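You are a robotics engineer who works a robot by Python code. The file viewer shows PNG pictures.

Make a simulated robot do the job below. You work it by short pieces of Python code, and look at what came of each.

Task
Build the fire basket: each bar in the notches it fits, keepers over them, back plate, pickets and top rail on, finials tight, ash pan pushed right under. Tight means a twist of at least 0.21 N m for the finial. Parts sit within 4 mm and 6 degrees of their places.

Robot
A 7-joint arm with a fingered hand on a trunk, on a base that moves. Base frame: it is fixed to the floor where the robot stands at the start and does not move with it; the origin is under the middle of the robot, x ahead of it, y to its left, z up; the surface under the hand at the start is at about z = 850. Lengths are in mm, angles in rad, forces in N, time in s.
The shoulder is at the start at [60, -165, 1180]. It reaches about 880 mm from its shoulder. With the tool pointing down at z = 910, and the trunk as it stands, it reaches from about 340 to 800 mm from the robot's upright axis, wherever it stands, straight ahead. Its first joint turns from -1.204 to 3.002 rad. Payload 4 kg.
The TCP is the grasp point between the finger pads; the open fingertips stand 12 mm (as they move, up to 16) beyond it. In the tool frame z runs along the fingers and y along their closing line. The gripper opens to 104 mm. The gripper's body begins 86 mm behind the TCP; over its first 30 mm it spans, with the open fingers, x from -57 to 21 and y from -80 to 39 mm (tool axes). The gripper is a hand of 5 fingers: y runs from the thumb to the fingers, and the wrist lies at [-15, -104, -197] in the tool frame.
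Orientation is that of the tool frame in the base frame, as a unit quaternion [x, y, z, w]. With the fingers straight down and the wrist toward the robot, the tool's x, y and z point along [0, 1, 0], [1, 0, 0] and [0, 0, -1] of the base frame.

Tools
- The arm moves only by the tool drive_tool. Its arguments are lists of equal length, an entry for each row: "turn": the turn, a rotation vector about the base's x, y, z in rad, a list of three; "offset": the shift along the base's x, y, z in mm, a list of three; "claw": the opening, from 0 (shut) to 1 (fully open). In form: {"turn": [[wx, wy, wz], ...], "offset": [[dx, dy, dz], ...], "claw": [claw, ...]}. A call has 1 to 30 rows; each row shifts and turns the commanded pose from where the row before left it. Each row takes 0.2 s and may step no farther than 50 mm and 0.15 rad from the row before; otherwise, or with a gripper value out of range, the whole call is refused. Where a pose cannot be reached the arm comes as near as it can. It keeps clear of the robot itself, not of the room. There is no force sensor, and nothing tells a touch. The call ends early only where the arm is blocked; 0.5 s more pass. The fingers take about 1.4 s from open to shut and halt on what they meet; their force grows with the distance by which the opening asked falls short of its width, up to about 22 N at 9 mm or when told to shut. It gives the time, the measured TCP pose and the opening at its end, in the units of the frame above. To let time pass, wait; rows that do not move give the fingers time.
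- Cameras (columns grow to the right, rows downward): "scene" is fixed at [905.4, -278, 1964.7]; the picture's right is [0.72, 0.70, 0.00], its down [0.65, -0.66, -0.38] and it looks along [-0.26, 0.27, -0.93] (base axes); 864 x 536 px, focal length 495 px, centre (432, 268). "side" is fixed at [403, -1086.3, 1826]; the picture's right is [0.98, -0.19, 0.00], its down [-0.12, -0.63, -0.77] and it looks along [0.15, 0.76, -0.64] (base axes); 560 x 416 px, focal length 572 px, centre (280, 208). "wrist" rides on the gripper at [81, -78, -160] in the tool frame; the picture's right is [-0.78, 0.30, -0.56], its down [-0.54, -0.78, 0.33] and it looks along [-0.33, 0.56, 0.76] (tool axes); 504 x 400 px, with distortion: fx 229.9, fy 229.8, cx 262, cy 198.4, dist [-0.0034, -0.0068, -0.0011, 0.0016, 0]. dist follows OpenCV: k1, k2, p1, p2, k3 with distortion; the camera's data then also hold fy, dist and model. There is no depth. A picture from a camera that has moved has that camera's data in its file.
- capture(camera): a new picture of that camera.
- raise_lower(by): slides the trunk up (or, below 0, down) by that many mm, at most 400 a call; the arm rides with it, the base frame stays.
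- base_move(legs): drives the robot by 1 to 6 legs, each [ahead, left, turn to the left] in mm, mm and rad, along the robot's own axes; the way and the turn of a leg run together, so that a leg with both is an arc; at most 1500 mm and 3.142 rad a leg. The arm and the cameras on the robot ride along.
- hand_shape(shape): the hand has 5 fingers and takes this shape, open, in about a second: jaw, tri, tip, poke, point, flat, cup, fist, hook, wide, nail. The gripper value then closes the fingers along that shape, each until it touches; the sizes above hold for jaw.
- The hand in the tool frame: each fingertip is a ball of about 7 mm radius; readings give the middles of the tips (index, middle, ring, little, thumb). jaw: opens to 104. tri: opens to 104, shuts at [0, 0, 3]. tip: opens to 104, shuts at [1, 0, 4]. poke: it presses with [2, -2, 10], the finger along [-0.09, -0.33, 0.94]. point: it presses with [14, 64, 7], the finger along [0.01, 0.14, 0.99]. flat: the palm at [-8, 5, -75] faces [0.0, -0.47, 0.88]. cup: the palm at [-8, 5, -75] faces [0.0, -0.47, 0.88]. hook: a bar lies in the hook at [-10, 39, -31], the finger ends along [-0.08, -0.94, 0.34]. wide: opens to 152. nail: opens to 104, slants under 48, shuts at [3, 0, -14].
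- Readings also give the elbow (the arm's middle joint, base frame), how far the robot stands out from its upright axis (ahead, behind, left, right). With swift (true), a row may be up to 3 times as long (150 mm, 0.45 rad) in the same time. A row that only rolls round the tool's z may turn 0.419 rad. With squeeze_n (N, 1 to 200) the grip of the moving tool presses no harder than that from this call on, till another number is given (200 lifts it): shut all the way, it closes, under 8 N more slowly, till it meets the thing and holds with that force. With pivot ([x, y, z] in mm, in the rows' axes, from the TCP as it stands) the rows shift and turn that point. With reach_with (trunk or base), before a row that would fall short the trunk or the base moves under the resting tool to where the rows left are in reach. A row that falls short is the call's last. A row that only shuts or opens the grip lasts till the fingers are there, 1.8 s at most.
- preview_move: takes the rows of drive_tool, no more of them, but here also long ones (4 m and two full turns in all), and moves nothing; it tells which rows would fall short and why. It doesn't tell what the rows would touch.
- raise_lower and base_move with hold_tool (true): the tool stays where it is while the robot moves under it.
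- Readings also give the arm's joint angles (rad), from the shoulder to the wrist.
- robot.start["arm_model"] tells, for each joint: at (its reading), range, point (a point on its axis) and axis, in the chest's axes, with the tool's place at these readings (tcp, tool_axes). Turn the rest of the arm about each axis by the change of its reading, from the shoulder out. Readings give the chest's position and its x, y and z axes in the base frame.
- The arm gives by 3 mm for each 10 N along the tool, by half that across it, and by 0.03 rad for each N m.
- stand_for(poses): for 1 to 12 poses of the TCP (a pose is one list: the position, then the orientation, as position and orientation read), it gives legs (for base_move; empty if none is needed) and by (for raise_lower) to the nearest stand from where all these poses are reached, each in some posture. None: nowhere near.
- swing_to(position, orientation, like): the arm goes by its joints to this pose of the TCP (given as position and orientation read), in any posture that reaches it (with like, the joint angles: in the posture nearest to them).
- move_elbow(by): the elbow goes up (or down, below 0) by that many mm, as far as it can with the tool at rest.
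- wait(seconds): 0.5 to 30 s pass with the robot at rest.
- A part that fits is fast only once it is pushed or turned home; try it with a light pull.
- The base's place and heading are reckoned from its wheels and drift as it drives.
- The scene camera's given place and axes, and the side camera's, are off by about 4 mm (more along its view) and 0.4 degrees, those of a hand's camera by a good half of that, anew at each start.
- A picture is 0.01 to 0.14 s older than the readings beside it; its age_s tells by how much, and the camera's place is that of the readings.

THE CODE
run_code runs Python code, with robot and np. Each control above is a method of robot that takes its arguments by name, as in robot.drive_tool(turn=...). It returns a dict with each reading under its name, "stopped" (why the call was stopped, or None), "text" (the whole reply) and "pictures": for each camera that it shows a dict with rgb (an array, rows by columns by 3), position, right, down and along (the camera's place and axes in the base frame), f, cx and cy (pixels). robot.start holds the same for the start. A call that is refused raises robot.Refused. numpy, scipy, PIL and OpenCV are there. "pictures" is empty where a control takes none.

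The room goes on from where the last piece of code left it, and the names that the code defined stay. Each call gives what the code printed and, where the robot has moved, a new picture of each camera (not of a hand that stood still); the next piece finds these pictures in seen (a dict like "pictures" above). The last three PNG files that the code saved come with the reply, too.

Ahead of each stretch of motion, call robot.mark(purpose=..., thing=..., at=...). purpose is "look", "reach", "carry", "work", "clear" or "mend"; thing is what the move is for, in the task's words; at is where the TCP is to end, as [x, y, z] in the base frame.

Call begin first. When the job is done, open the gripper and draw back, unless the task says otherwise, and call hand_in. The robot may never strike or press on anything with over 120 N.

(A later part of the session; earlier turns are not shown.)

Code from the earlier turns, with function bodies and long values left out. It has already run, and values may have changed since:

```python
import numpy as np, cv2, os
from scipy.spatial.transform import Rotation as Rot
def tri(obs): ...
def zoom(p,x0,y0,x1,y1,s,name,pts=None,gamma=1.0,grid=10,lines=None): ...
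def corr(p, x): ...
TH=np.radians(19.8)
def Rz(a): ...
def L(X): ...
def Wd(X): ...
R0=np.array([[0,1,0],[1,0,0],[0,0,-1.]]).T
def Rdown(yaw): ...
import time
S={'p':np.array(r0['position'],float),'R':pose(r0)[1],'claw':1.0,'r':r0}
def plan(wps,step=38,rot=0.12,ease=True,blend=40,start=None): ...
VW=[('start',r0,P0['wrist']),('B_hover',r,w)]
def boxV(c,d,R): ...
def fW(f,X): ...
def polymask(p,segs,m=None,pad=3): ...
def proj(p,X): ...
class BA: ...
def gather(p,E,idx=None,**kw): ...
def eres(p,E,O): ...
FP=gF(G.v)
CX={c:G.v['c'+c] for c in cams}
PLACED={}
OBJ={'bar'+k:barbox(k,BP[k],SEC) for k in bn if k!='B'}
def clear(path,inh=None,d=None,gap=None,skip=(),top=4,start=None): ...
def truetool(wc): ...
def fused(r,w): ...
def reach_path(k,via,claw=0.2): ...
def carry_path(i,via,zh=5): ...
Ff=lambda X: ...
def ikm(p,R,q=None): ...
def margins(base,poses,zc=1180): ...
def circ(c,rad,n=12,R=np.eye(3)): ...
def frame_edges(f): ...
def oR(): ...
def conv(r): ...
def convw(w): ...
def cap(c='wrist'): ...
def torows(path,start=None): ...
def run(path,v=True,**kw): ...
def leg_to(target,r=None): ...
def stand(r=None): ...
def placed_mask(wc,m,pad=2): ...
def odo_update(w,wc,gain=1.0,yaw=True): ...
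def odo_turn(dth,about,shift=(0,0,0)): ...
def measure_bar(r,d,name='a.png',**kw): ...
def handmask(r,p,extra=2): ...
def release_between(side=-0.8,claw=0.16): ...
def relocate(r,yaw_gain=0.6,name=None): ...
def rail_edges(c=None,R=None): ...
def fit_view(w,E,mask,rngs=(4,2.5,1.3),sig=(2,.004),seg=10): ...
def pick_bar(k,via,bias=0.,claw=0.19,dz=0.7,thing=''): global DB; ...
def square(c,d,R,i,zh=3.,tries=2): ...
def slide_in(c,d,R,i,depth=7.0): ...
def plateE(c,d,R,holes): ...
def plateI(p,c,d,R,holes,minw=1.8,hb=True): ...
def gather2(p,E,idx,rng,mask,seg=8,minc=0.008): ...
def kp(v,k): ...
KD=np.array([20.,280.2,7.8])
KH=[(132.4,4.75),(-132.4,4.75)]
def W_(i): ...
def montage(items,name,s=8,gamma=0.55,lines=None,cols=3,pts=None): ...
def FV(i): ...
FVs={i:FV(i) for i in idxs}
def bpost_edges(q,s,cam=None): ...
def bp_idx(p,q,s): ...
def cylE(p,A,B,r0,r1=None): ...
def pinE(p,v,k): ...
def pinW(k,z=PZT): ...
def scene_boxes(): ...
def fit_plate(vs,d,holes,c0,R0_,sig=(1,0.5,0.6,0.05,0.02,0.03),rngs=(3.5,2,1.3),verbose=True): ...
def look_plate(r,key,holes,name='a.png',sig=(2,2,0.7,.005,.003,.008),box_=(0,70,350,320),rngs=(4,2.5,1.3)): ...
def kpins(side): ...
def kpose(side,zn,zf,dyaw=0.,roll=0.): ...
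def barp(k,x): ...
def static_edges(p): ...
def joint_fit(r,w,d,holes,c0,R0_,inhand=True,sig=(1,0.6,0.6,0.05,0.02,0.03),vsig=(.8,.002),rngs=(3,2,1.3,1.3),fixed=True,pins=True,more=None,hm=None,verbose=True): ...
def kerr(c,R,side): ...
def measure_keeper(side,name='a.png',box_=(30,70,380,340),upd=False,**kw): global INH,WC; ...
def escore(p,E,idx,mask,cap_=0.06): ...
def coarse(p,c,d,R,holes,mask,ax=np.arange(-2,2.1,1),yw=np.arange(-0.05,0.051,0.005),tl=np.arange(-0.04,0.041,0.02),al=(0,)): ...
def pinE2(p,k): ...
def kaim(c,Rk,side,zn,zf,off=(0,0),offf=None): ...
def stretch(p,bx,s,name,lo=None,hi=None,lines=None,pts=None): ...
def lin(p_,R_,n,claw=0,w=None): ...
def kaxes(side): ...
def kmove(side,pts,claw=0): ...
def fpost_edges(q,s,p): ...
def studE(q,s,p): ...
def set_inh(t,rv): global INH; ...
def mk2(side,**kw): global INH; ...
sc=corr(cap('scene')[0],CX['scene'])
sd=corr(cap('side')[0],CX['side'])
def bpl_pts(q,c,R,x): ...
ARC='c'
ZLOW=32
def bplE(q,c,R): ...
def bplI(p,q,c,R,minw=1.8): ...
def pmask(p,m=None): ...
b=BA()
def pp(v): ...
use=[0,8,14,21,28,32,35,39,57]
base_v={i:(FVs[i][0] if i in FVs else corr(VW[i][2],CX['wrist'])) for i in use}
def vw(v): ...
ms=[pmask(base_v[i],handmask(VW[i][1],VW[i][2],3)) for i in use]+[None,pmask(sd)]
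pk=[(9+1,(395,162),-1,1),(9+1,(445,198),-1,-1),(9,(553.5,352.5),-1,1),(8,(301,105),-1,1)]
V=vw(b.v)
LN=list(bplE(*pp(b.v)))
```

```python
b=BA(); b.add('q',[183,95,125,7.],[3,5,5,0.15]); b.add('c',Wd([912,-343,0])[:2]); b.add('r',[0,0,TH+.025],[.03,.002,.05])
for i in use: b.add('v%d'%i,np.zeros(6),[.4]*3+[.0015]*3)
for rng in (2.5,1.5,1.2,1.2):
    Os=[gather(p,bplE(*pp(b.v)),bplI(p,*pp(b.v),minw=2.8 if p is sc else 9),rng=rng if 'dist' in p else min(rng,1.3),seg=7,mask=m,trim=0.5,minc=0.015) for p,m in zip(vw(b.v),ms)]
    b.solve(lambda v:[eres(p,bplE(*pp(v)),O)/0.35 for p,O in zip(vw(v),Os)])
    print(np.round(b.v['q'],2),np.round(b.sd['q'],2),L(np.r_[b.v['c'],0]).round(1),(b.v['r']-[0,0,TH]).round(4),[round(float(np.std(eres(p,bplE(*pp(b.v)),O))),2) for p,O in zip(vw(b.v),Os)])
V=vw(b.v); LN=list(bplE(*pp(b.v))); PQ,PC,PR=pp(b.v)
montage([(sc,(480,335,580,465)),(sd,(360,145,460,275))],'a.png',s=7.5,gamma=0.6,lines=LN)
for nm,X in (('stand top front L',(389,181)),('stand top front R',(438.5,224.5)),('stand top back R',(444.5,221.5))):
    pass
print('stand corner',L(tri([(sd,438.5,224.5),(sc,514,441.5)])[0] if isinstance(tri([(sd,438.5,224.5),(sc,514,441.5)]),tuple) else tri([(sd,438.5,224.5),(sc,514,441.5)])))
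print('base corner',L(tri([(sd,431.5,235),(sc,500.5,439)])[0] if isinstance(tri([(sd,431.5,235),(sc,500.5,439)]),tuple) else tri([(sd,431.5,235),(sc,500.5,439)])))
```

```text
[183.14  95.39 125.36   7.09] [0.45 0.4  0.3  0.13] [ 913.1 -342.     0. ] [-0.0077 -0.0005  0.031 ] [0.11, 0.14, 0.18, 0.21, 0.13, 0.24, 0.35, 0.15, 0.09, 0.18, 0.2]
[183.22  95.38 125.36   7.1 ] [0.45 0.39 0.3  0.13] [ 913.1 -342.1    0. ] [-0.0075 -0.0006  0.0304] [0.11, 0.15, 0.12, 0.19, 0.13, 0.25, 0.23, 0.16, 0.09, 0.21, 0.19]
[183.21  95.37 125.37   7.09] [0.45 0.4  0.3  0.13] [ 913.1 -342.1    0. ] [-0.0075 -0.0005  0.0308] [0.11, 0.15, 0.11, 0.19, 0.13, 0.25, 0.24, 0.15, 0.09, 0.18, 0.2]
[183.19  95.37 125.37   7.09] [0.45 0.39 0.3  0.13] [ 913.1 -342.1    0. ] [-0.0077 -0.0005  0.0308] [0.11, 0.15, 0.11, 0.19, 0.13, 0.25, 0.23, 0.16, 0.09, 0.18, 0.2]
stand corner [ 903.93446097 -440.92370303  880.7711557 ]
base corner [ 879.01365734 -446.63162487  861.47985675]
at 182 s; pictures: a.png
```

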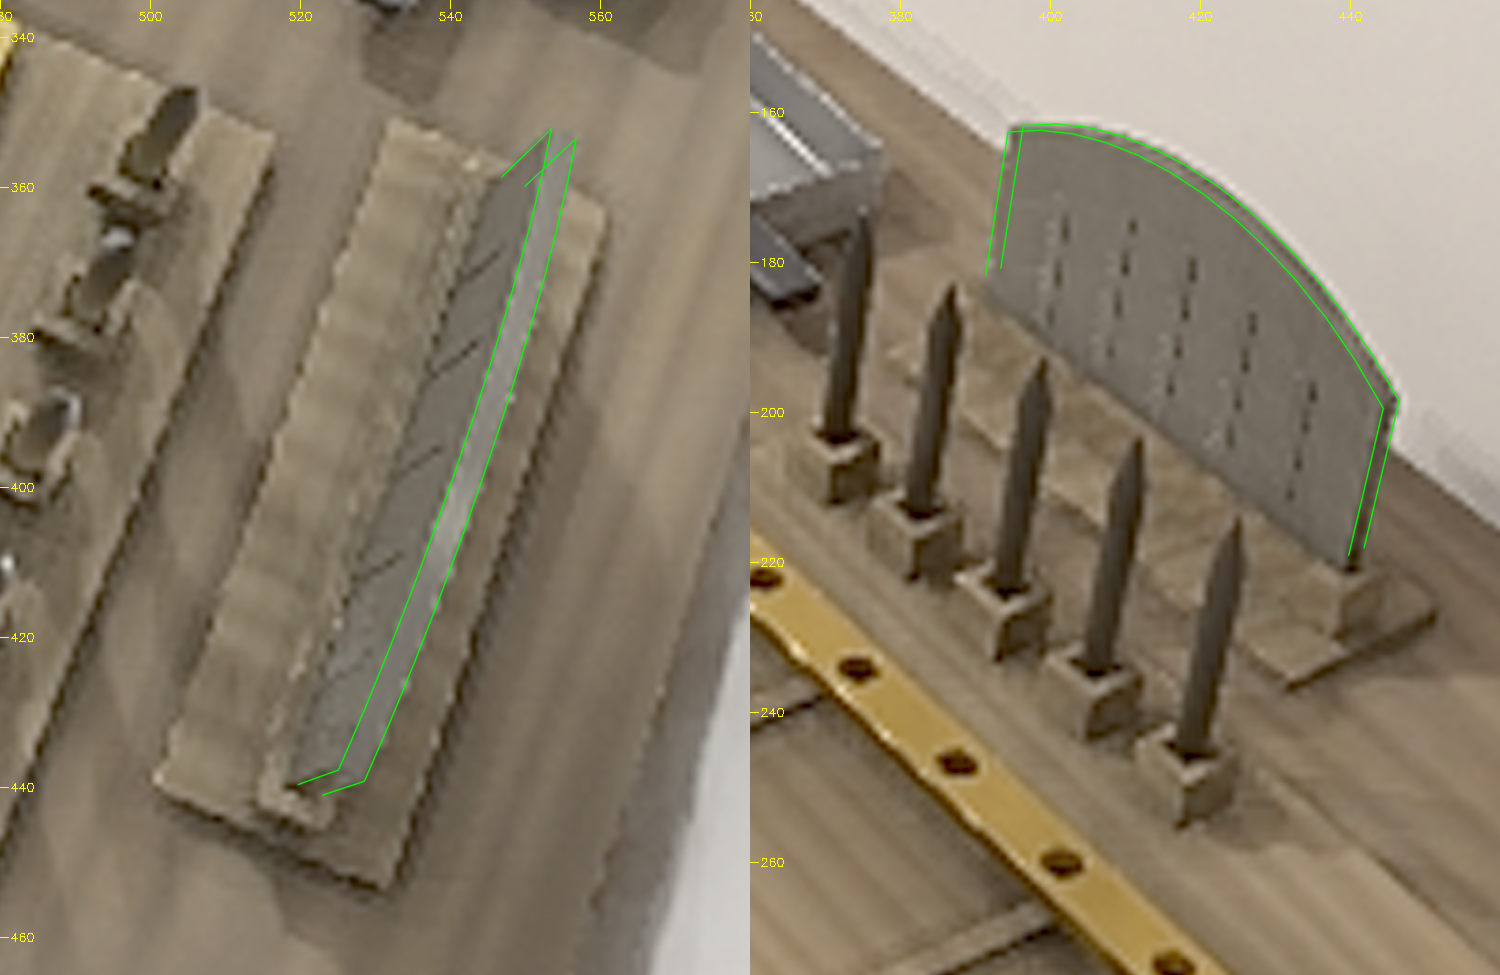

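```python
p_=S['p'].copy(); R_=S['R']
robot.mark(purpose='clear',thing='second keeper',at=(p_+[0,0,35]).tolist())
r=run([(p_+[0,0,0.3],R_,0.26),(p_+[0,0,1.5],R_,0.26),(p_+[0,0,4],R_,0.26),(p_+[0,0,14],R_,0.26),(p_+[0,0,35],R_,0.26)])
ck,Rk=kpose(1,924.7,924.7)
w,_=cap(); w=fused(r,w); VW.append(('kc',r,w))
c,d,Rk,WC,E,b=joint_fit(r,w,KD,KH,ck,Rk,inhand=False,sig=(1,1,1.5,.02,.01,.01),fixed=True,rngs=(3,2,1.3))
print(kerr(c,Rk,1).round(2)); PLACED['KL']=(c,KD.copy(),Rk)
zoom(WC,30,70,380,340,4,'a.png',gamma=0.6,grid=20,lines=list(plateE(c,d,Rk,KH)))
OBJ['plate']=(PC+[0,0,62.7],np.array([7,183,125.4]),PR); OBJ['wall']=(Wd([1000,-200,1200]),np.array([50,2000,700.]),Rz(TH+0.017))
OBJ['pstand']=(PC+[0,0,11],np.array([22,196,26.]),PR)
Rg=Rdown(TH+0.031); pg=PC+PR@[0.6,0,125.4]+[0,0,-18]
pth=plan([(S['p']+Wd([5,-8,30]),Rz(-0.05)@S['R'],0.24),(fW(FP,[300,20,1040]),Rdown(TH+0.6),0.22),(Wd([880,-290,1045]),Rg,0.2),(pg+[0,0,62],Rg,0.2),(pg+[0,0,38],Rg,0.2)],blend=45,step=36,rot=0.11)
clear(pth+[(pg,Rg,0.2)],top=7); print(len(pth),pg)
print(margins(stand(),[('',p,R_) for p,R_,_ in pth[::2]]+[('',pg,Rg)],1182).round(2))
```

```text
t=184.0 pos [474.6 237.8 971.1] err [-2.1 -0.6  3. ] rot err [ 1.2 -5.9  1.3] gap 25.9 q [ 1.67  0.51 -1.75  1.59 -1.84  0.86 -2.59] 
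n [38, 1, 114, 77, 4, 12] rms [0.6, 0.3, 0.9, 2.0, 1.6, 1.1] view [-1.08 -0.66  0.19] [-2.3  1.9  0.1] 
 shift [-0.27 -0.41  1.14] turn [ -1.3 -75.2  -2.4] sd [0.22 0.2  0.32] [ 3.5 10.7  1.7] [0.41 0.31 0.21]
[[  0.34  -0.5  -16.91]
 [ -0.3   -0.33 -16.6 ]]
clear: hand-plate 6.5@20, hand-wall 19.7@19, hand-pKL 30.2@0, hand-pC 40.7@0, hand-pG 41.7@0, hand-bpostL 47.0@4, hand-strL 47.1@0 of 21
20 [974.65942637 -12.59394456 965.40088676]
[0.43 0.57 0.67 0.75 0.76 0.74 0.71 0.64 0.36 0.16 0.17]
at 184 s; pictures: scene, wrist, side, a.png
```

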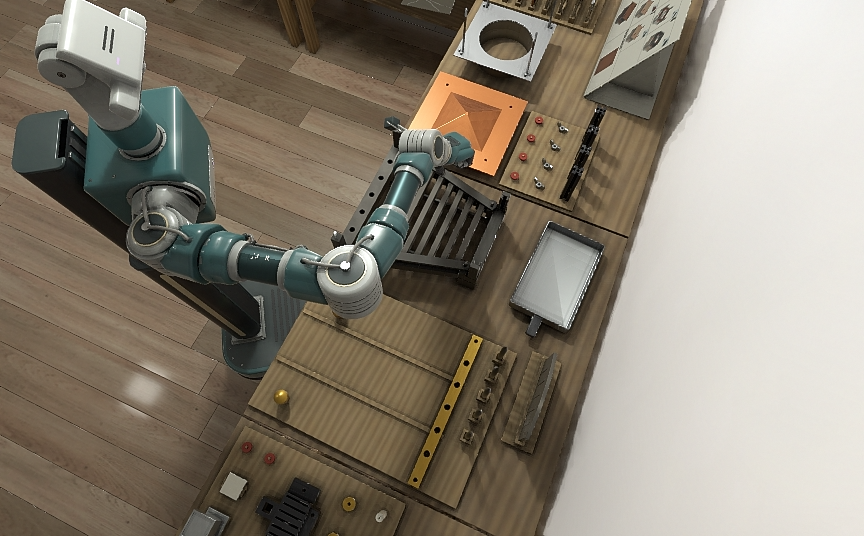

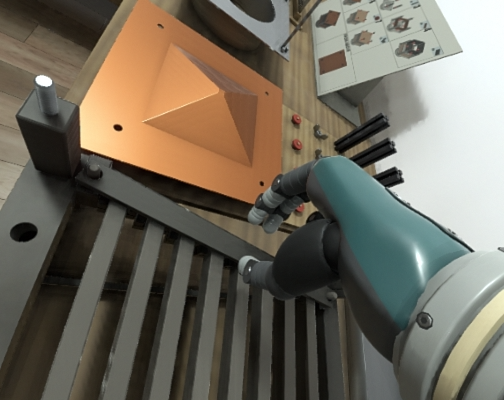

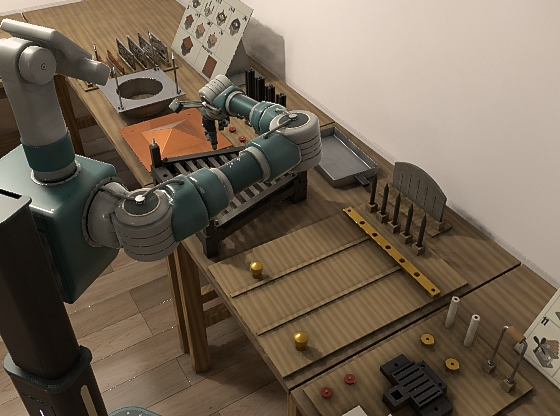

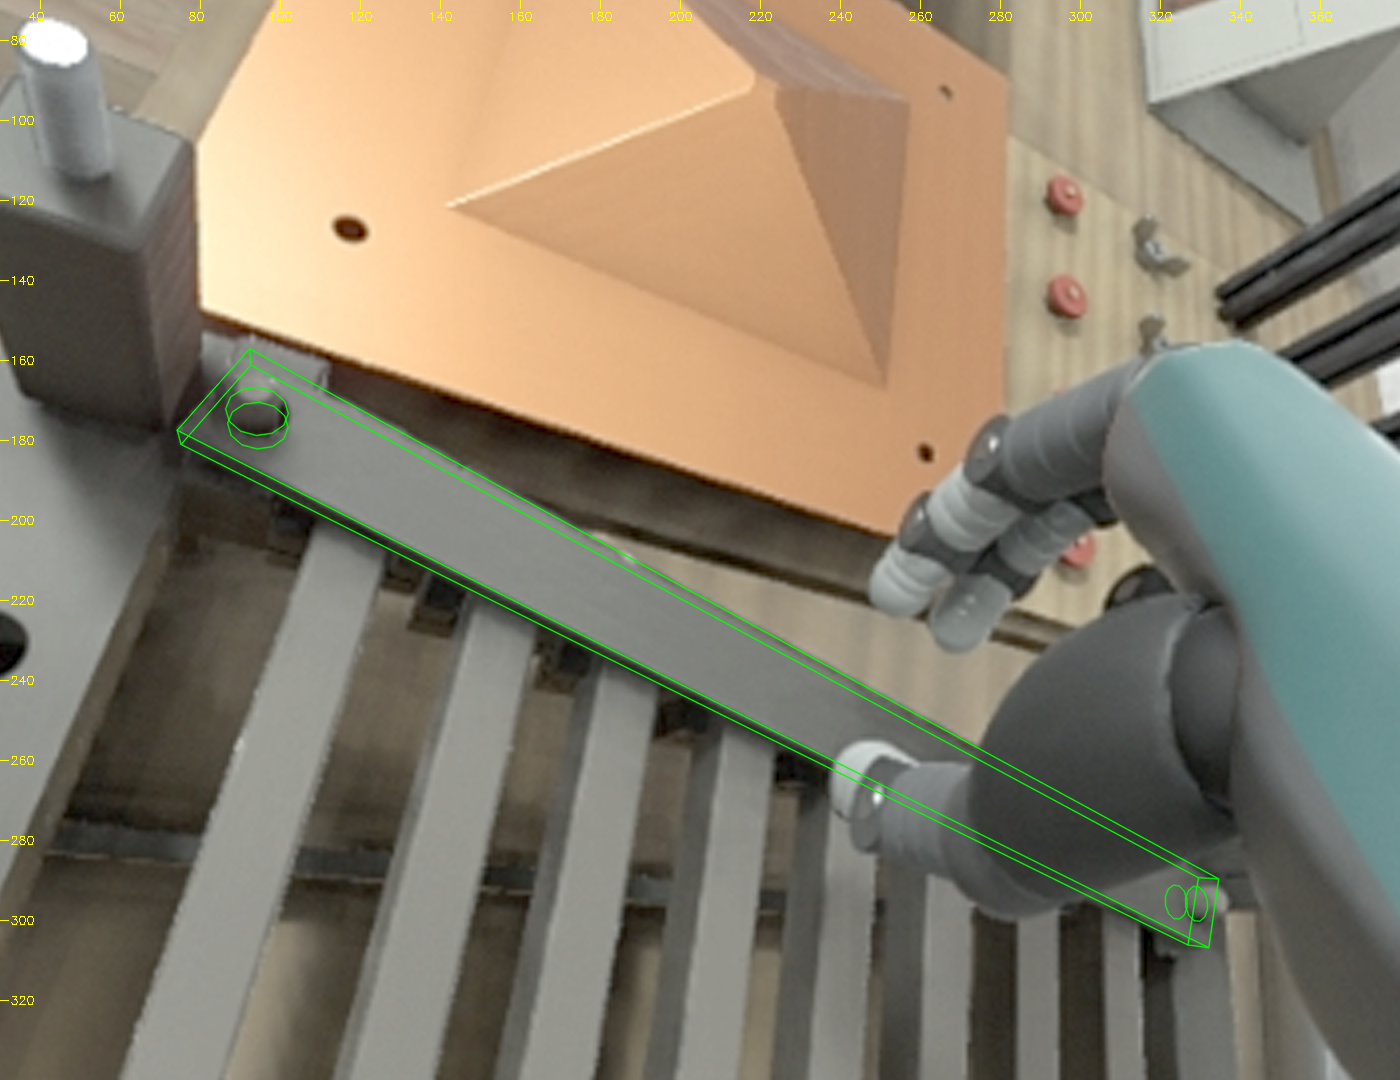

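```python
ck,Rk=kpose(1,924.8,924.8); PLACED['KL']=(ck,KD.copy(),Rk)
robot.mark(purpose='reach',thing='back plate',at=pg.tolist())
r=run(pth)
def fit_bpl(vs,c0,R0_,q=None,sig=(1.5,1.5,1,.01,.003,.01),rngs=(4,2.5,1.3),freeq=None,minw=2.5,verbose=True,piv=110.):
    q=PQ if q is None else q
    b=BA(); b.add('t',np.zeros(3),sig[:3]); b.add('r',np.zeros(3),[sig[4],sig[3],sig[5]]); b.add('q',q,freeq if freeq is not None else [1e-3]*4)
    def pz(v):
        R=R0_@Rot.from_rotvec(v['r']).as_matrix(); return v['q'],c0+R0_@(v['t']+[0,0,piv])-R[:,2]*piv,R
    for k,rng in enumerate(rngs):
        Os=[gather(p,bplE(*pz(b.v)),bplI(p,*pz(b.v),minw=minw if 'dist' in p else 9),rng=rng if 'dist' in p else 1.2,seg=8,mask=m,trim=0.6,minc=0.008 if 'dist' in p else 0.02) if (k or 'dist' in p) else np.zeros((0,7)) for p,m,sg in vs]
        b.solve(lambda v:[eres(p,bplE(*pz(v)),O)/sg for (p,m,sg),O in zip(vs,Os)])
    es=[eres(p,bplE(*pz(b.v)),O) for (p,m,sg),O in zip(vs,Os)]
    if verbose: print('bpl: n',[len(e) for e in es],'rms',[round(float(np.sqrt(np.mean(e**2))),2) for e in es if len(e)],'shift',np.round(b.v['t'],2),'turn',np.round(b.v['r']*1000,1),'sd',np.round(b.sd['t'],2),np.round(b.sd['r']*1000,1),'q',b.v['q'].round(2))
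    return pz(b.v)
w,_=cap(); w=fused(r,w); VW.append(('plate',r,w)); wc=corr(w,CX['wrist']); hm=handmask(r,w)
q,c,R=fit_bpl([(wc,hm,0.3)],PC,PR,freeq=[.5,.5,.5,.5]); pt,Rt=truetool(wc)
print('apex in tool',(Rt.T@(c+R[:,2]*q[2]-pt)).round(2),(Rot.from_matrix(R0@Rt.T@R).as_rotvec()*1000).round(1))
zoom(wc,60,100,360,380,4.4,'a.png',gamma=0.6,grid=20,lines=list(bplE(q,c,R)))
```

```text
t=188.6 pos [ 973.5  -13.7 1003.7] err [-1.2 -1.1  0.3] rot err [ 4.4 -0.6 -2.3] gap 19.7 q [ 1.69  0.94 -1.75  0.86 -1.82  1.   -2.52] 
bpl: n [26] rms [0.26] shift [-1.24 -0.17 -0.07] turn [ 0.9 -1.7  1.8] sd [0.48 0.42 0.96] [3.  9.  4.3] q [183.21  95.44 125.29   7.64]
apex in tool [-2.000e-02 -7.500e-01  2.054e+01] [-2.1 -7.7  3.5]
at 189 s; pictures: scene, wrist, side, a.png
```

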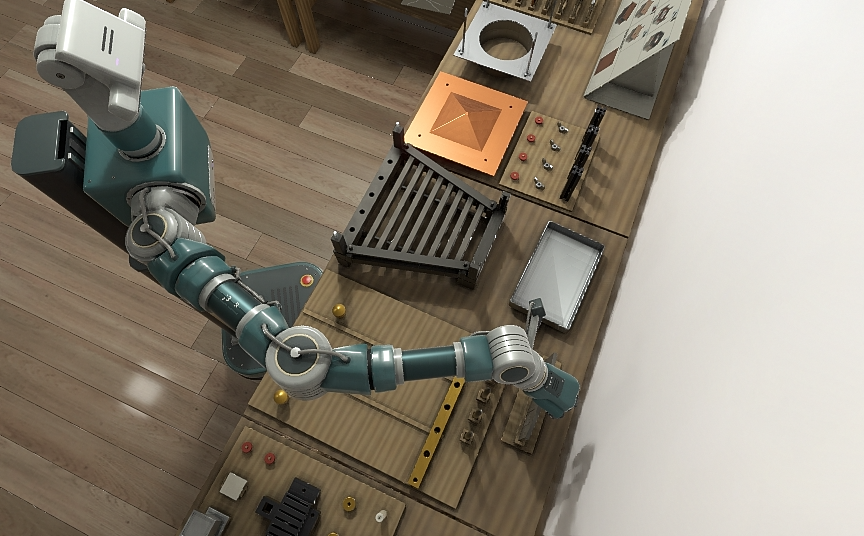

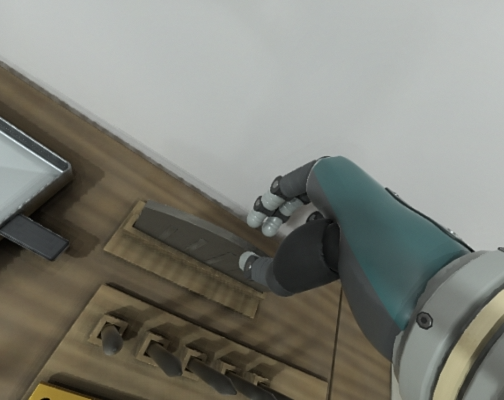

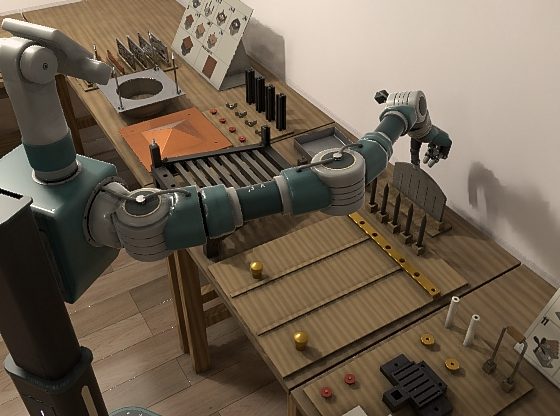

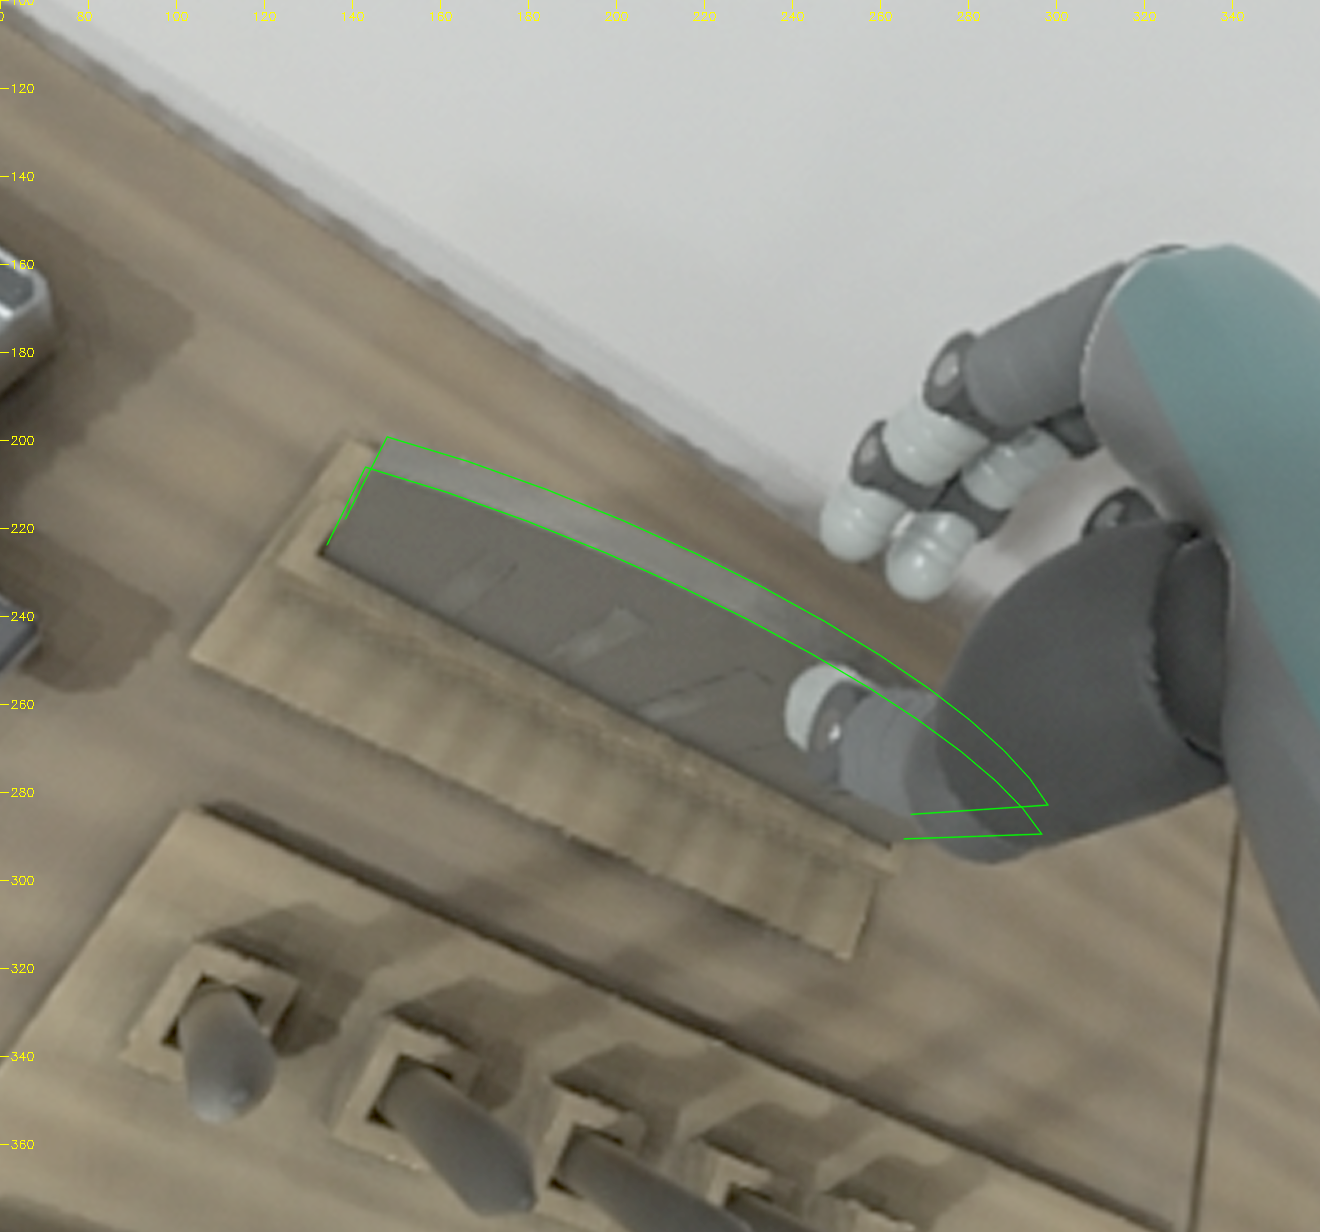

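```python
SC_K=corr(cap('scene')[0],CX['scene'])
PC,PR=c,R; dl=c+R@[0.6,0,q[2]-18]-pt; p_=S['p']+dl; cl=S['claw']; print(L(dl))
r=run([(S['p']+[dl[0],dl[1],-12],Rg,cl),(p_+[0,0,12],Rg,cl),(p_+[0,0,3],Rg,cl),(p_,Rg,cl),(p_,Rg,0.0)])
w,_=cap(); w=fused(r,w); VW.append(('plate',r,w)); wc=corr(w,CX['wrist']); hm=handmask(r,w)
q,c,R=fit_bpl([(wc,hm,0.3)],PC,PR,q=q,freeq=[.5,.5,.5,.5],sig=(1.5,1,0.7,.02,.003,.02)); pt,Rt=truetool(wc)
print('apex in tool',(Rt.T@(c+R[:,2]*q[2]-pt)).round(2),(Rot.from_matrix(R0@Rt.T@R).as_rotvec()*1000).round(1),r['fingertips'])
zoom(wc,60,100,360,380,4.4,'a.png',gamma=0.6,grid=20,lines=list(bplE(q,c,R)))
zoom(SC_K,320,110,520,300,6,'b.png',gamma=0.55,grid=20)
```

```text
[  0.05680312   0.04524865 -38.53167667]
t=191.2 pos [974.8 -15.  964.5] err [ 0.1 -2.5 -0.4] rot err [ 1.7 -1.1 -2.3] gap 0.0 q [ 1.62  0.94 -1.75  0.85 -1.83  0.93 -2.5 ] 
bpl: n [27] rms [0.38] shift [-0.26 -0.71 -0.01] turn [0.7 0.1 2.8] sd [0.6  0.32 0.68] [ 2.9 16.3  8.2] q [183.14  95.44 125.27   7.76]
apex in tool [  1.54  -1.8  -18.78] [-0.2 -7.9  7.1] [[9.8, 8.4, 5.3], [-4.9, 7.8, 3.6], [-24.8, -7.2, -59.9], [-36.1, -8.6, -66.9], [0.9, -8.9, 2.5]]
at 191 s; pictures: scene, wrist, side, a.png, b.png
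```

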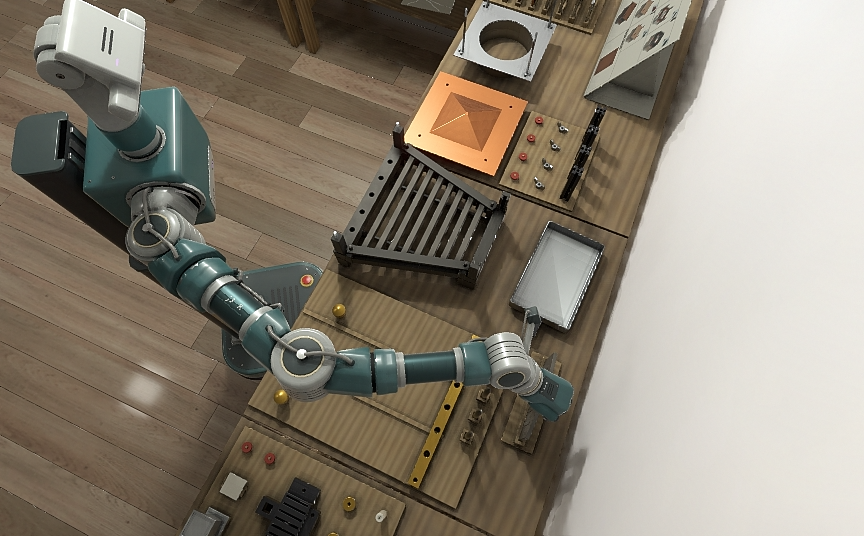

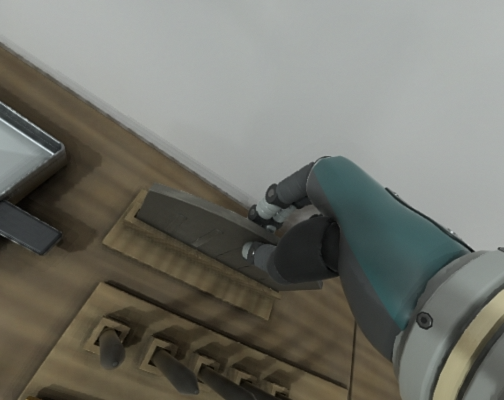

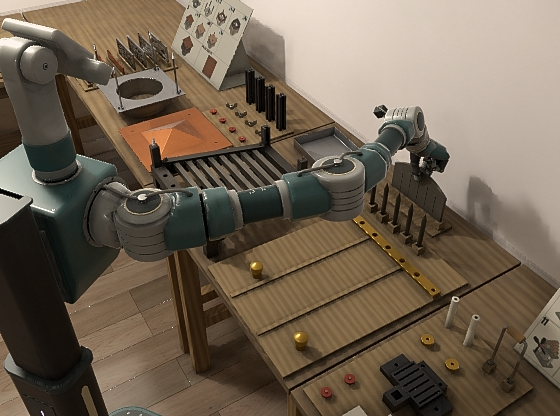

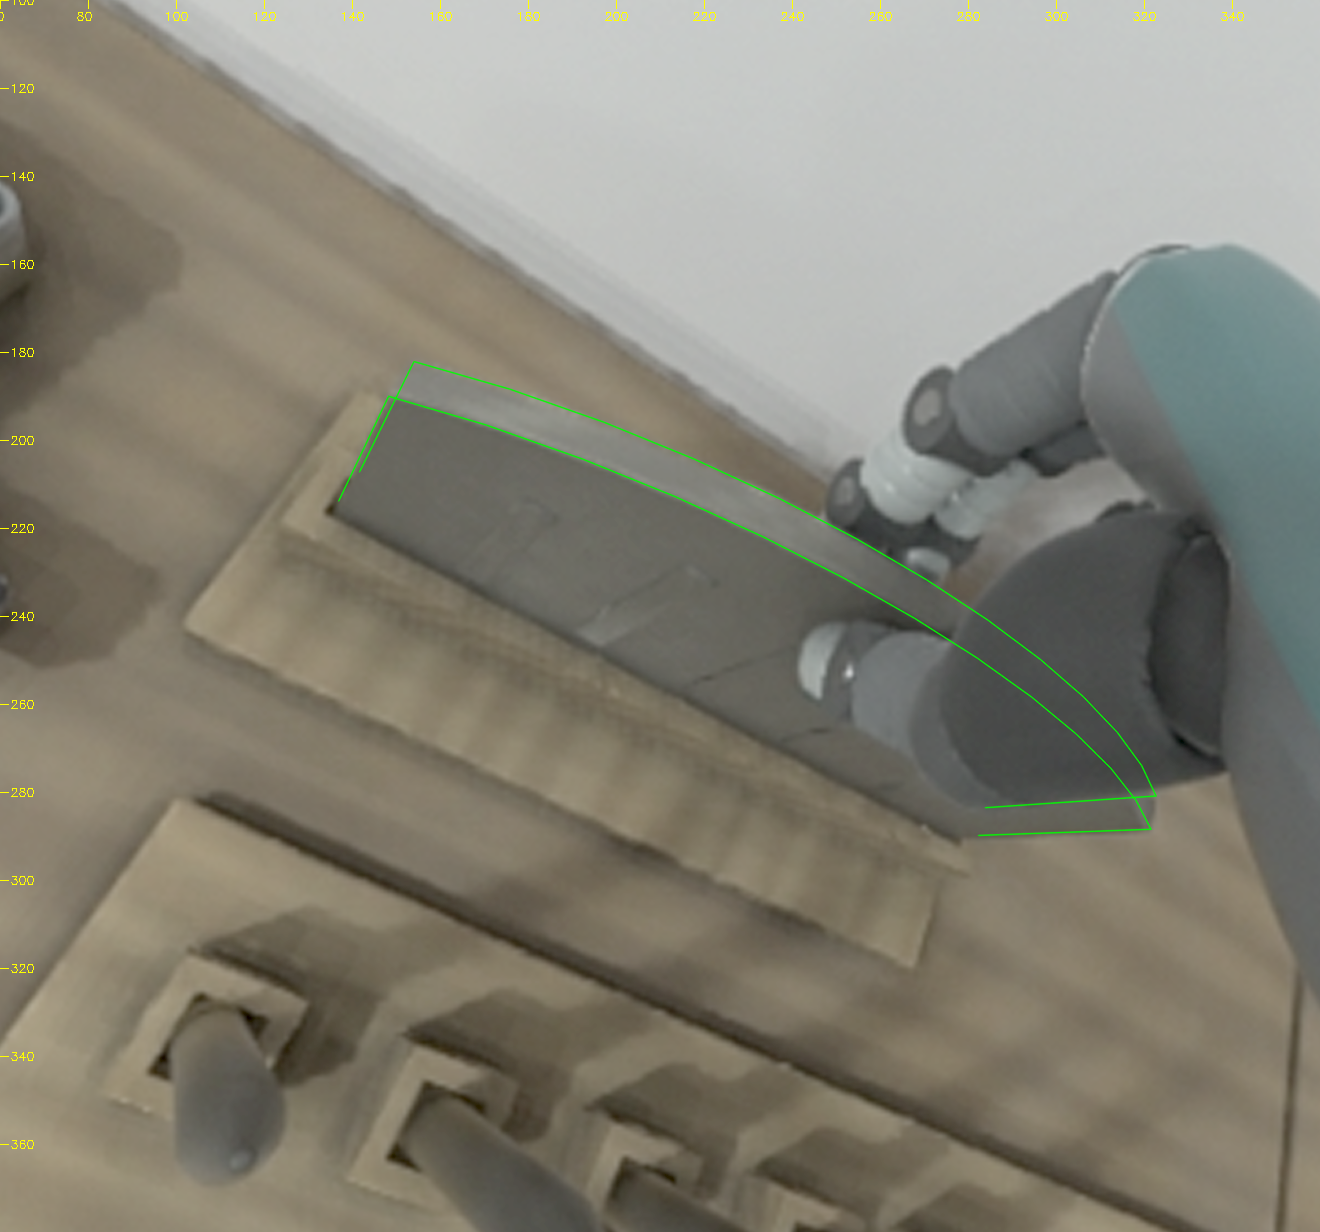

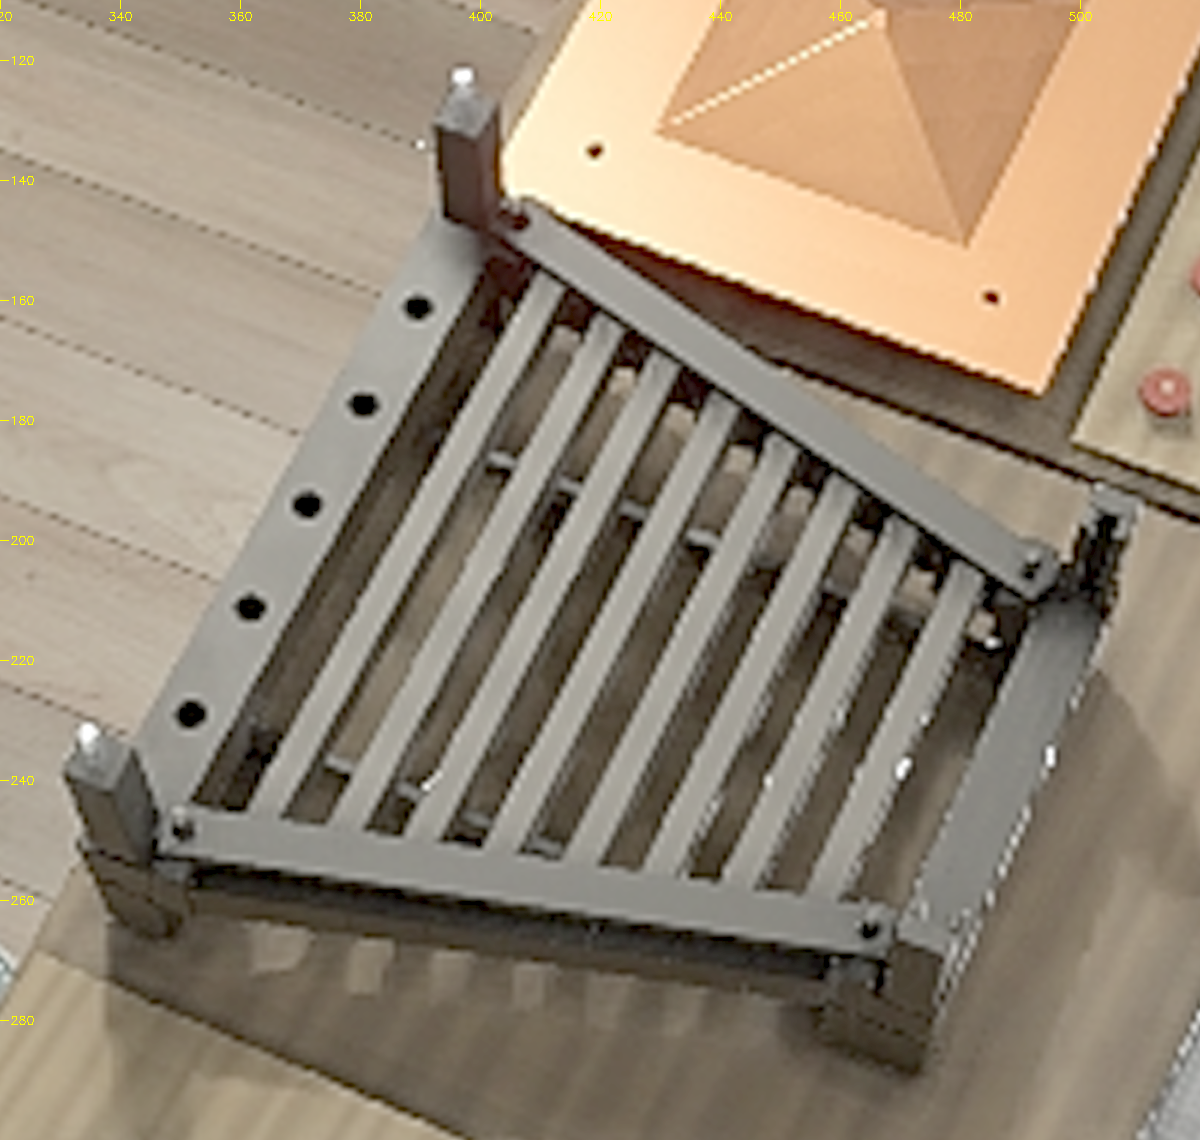

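```python
PQ=q.copy(); INH=(Rt.T@(c-pt),Rt.T@R); PL0=OBJ.pop('plate')
robot.mark(purpose='carry',thing='back plate into its slots',at=fW(FP,[304.3,0,1024]).tolist())
p_=S['p'].copy(); R_=S['R']
r=run([(p_+[0,0,z],R_,0) for z in (3,9,19,31,41,45)])
time.sleep(0.8)
w,_=cap(); w=fused(r,w); VW.append(('plate',r,w)); wc=corr(w,CX['wrist']); hm=handmask(r,w); pt,Rt=truetool(wc)
ZLOW=0
q,c,R=fit_bpl([(wc,hm,0.3)],pt+Rt@INH[0],Rt@INH[1],sig=(1.5,1,1.5,.03,.02,.03))
print('apex in tool',(Rt.T@(c+R[:,2]*q[2]-pt)).round(2),(Rot.from_matrix(R0@Rt.T@R).as_rotvec()*1000).round(1),r['fingertips'],r['chest position'])
zoom(wc,100,150,340,320,5.5,'a.png',gamma=0.6,grid=20,lines=list(bplE(q,c,R)))
sd=corr(cap('side')[0],CX['side']); zoom(sd,370,120,470,250,8,'b.png',gamma=0.6,lines=list(bplE(q,c,R)))
```

```text
t=193.5 pos [ 973.   -13.8 1010.7] err [-1.7 -1.3  0.8] rot err [ 1.7 -1.1 -2.3] gap 0.0 q [ 1.75  0.94 -1.82  0.88 -1.79  1.   -2.52] 
bpl: n [27] rms [0.26] shift [-0.45 -0.12 -0.37] turn [21.3 -3.1 16.2] sd [0.83 0.3  1.22] [ 4.7 16.8  8.5] q [183.14  95.44 125.27   7.76]
apex in tool [  1.09  -2.29 -18.41] [ 21.1 -10.9  23.4] [[9.8, 8.4, 5.3], [-4.9, 7.8, 3.6], [-25.0, -4.6, -65.1], [-37.2, -5.9, -70.8], [1.8, -8.5, 3.9]] [156.9, -285.3, 1179.0]
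at 193 s; pictures: scene, wrist, side, a.png, b.png
```

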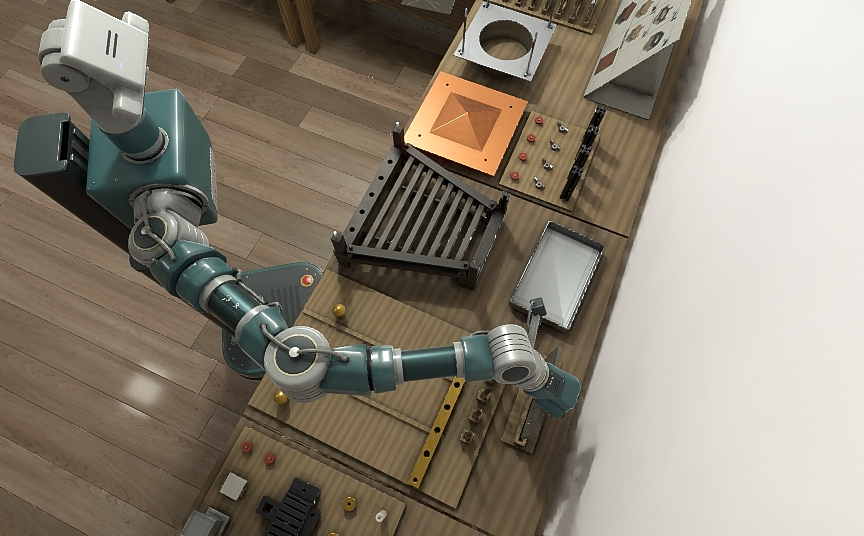

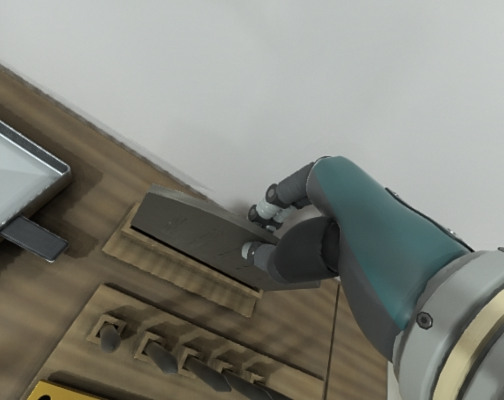

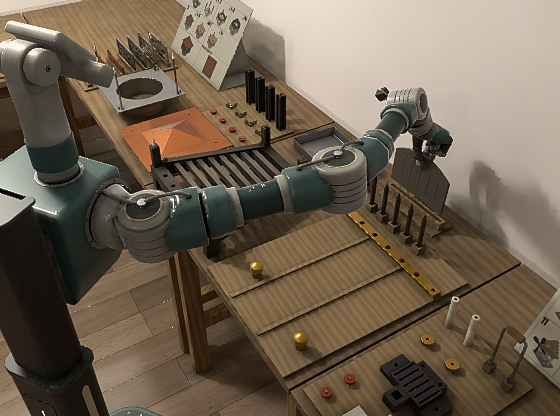

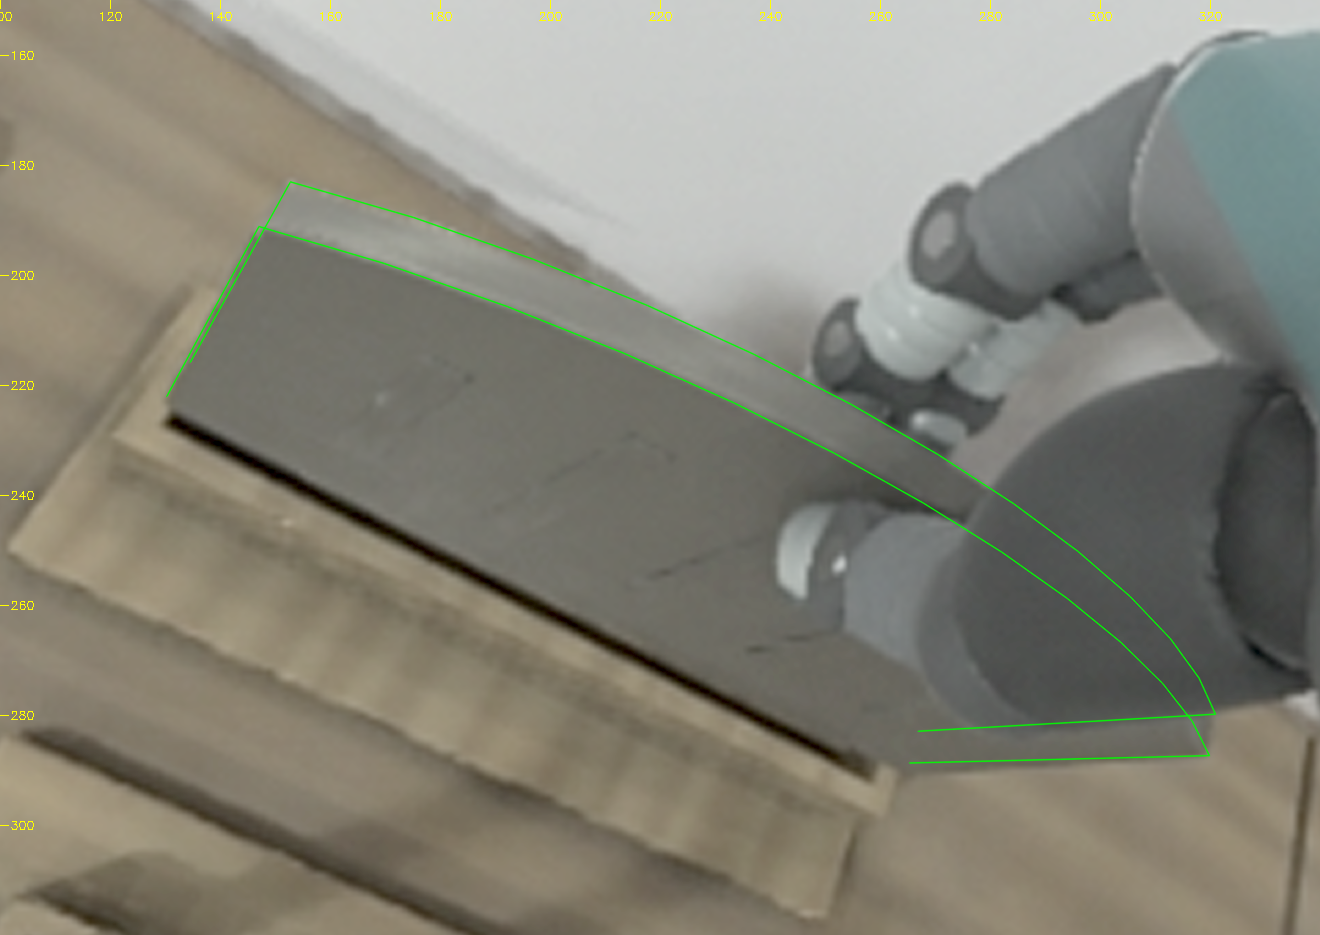

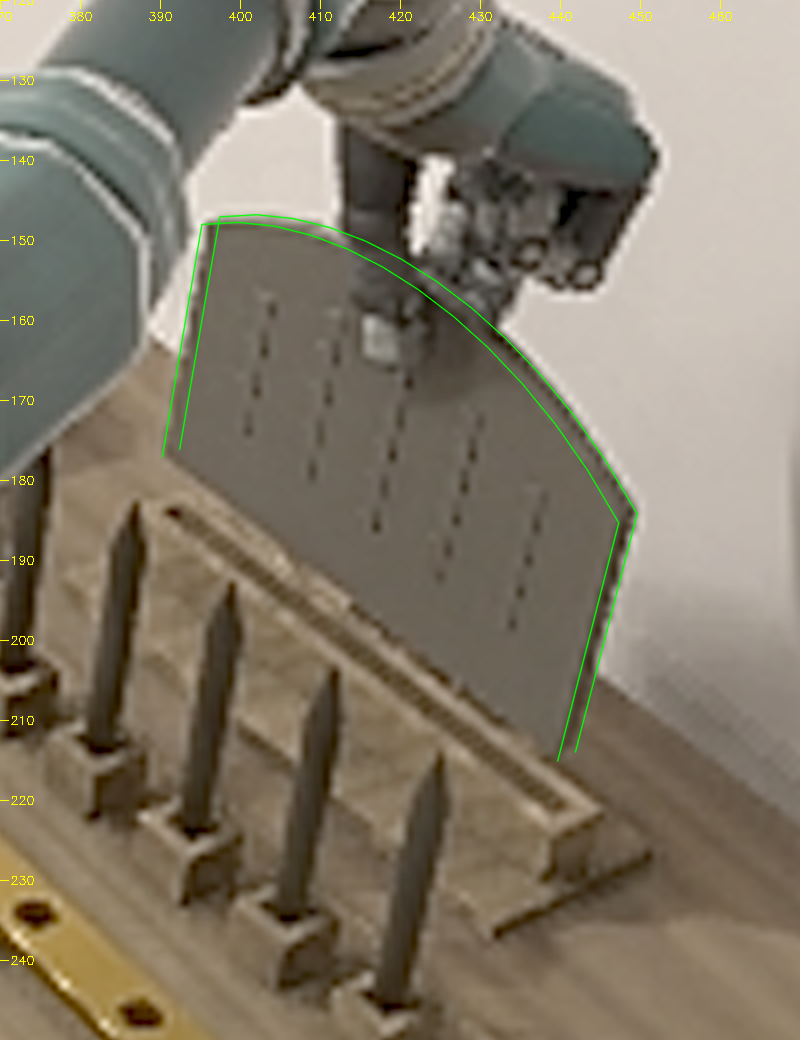

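```python
def bplE(q,c,R):
    F=bpl_pts(q,c,R,-q[3]/2); B=bpl_pts(q,c,R,q[3]/2)
    return np.r_[np.stack([F[:-1],F[1:]],1),np.stack([B[:-1],B[1:]],1),[[F[-1],F[0]],[B[-1],B[0]]]]
_bplI=bplI
def bplI(p,q,c,R,minw=1.8):
    return _bplI(p,q,c,R,minw)+[28 if (R.T@(p['position']-c))[0]<0 else 29]
def hmask2(p):
    m=np.zeros(p['rgb'].shape[:2],np.uint8)
    cv2.fillPoly(m,[np.array([[310,158],[335,152],[504,228],[504,400],[395,400],[392,360],[362,325],[345,298],[339,277],[308,283],[284,285],[268,274],[250,266],[239,258],[240,240],[262,238],[262,228],[245,221],[245,205],[265,182]])],1)
    return cv2.dilate(m,np.ones((3,3),np.uint8))>0
hm=hmask2(w)
ms=np.zeros(sd['rgb'].shape[:2],bool); ms[:170,411:433]=True; ms[:175,:394]=True
q,c,R=fit_bpl([(wc,hm,0.3),(sd,ms,0.4)],c,R,sig=(1.5,1,1.5,.03,.02,.03),freeq=[.7,1,1,.4],rngs=(3.5,2,1.3,1.2))
print('apex in tool',(Rt.T@(c+R[:,2]*q[2]-pt)).round(2),(Rot.from_matrix(R0@Rt.T@R).as_rotvec()*1000).round(1),c[2])
zoom(wc,100,150,340,320,5.5,'a.png',gamma=0.6,grid=20,lines=list(bplE(q,c,R)))
zoom(sd,370,120,470,250,8,'b.png',gamma=0.6,lines=list(bplE(q,c,R)))
```

```text
bpl: n [56, 16] rms [0.33, 0.42] shift [ 0.51  0.01 -1.55] turn [-0.7 29.5 -5.2] sd [0.24 0.3  0.57] [3.8 2.3 1.7] q [182.92  95.7  124.86   7.91]
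apex in tool [  1.18  -1.32 -16.45] [20.  18.7 18.5] 902.2415089116694
at 193 s; pictures: a.png, b.png
```

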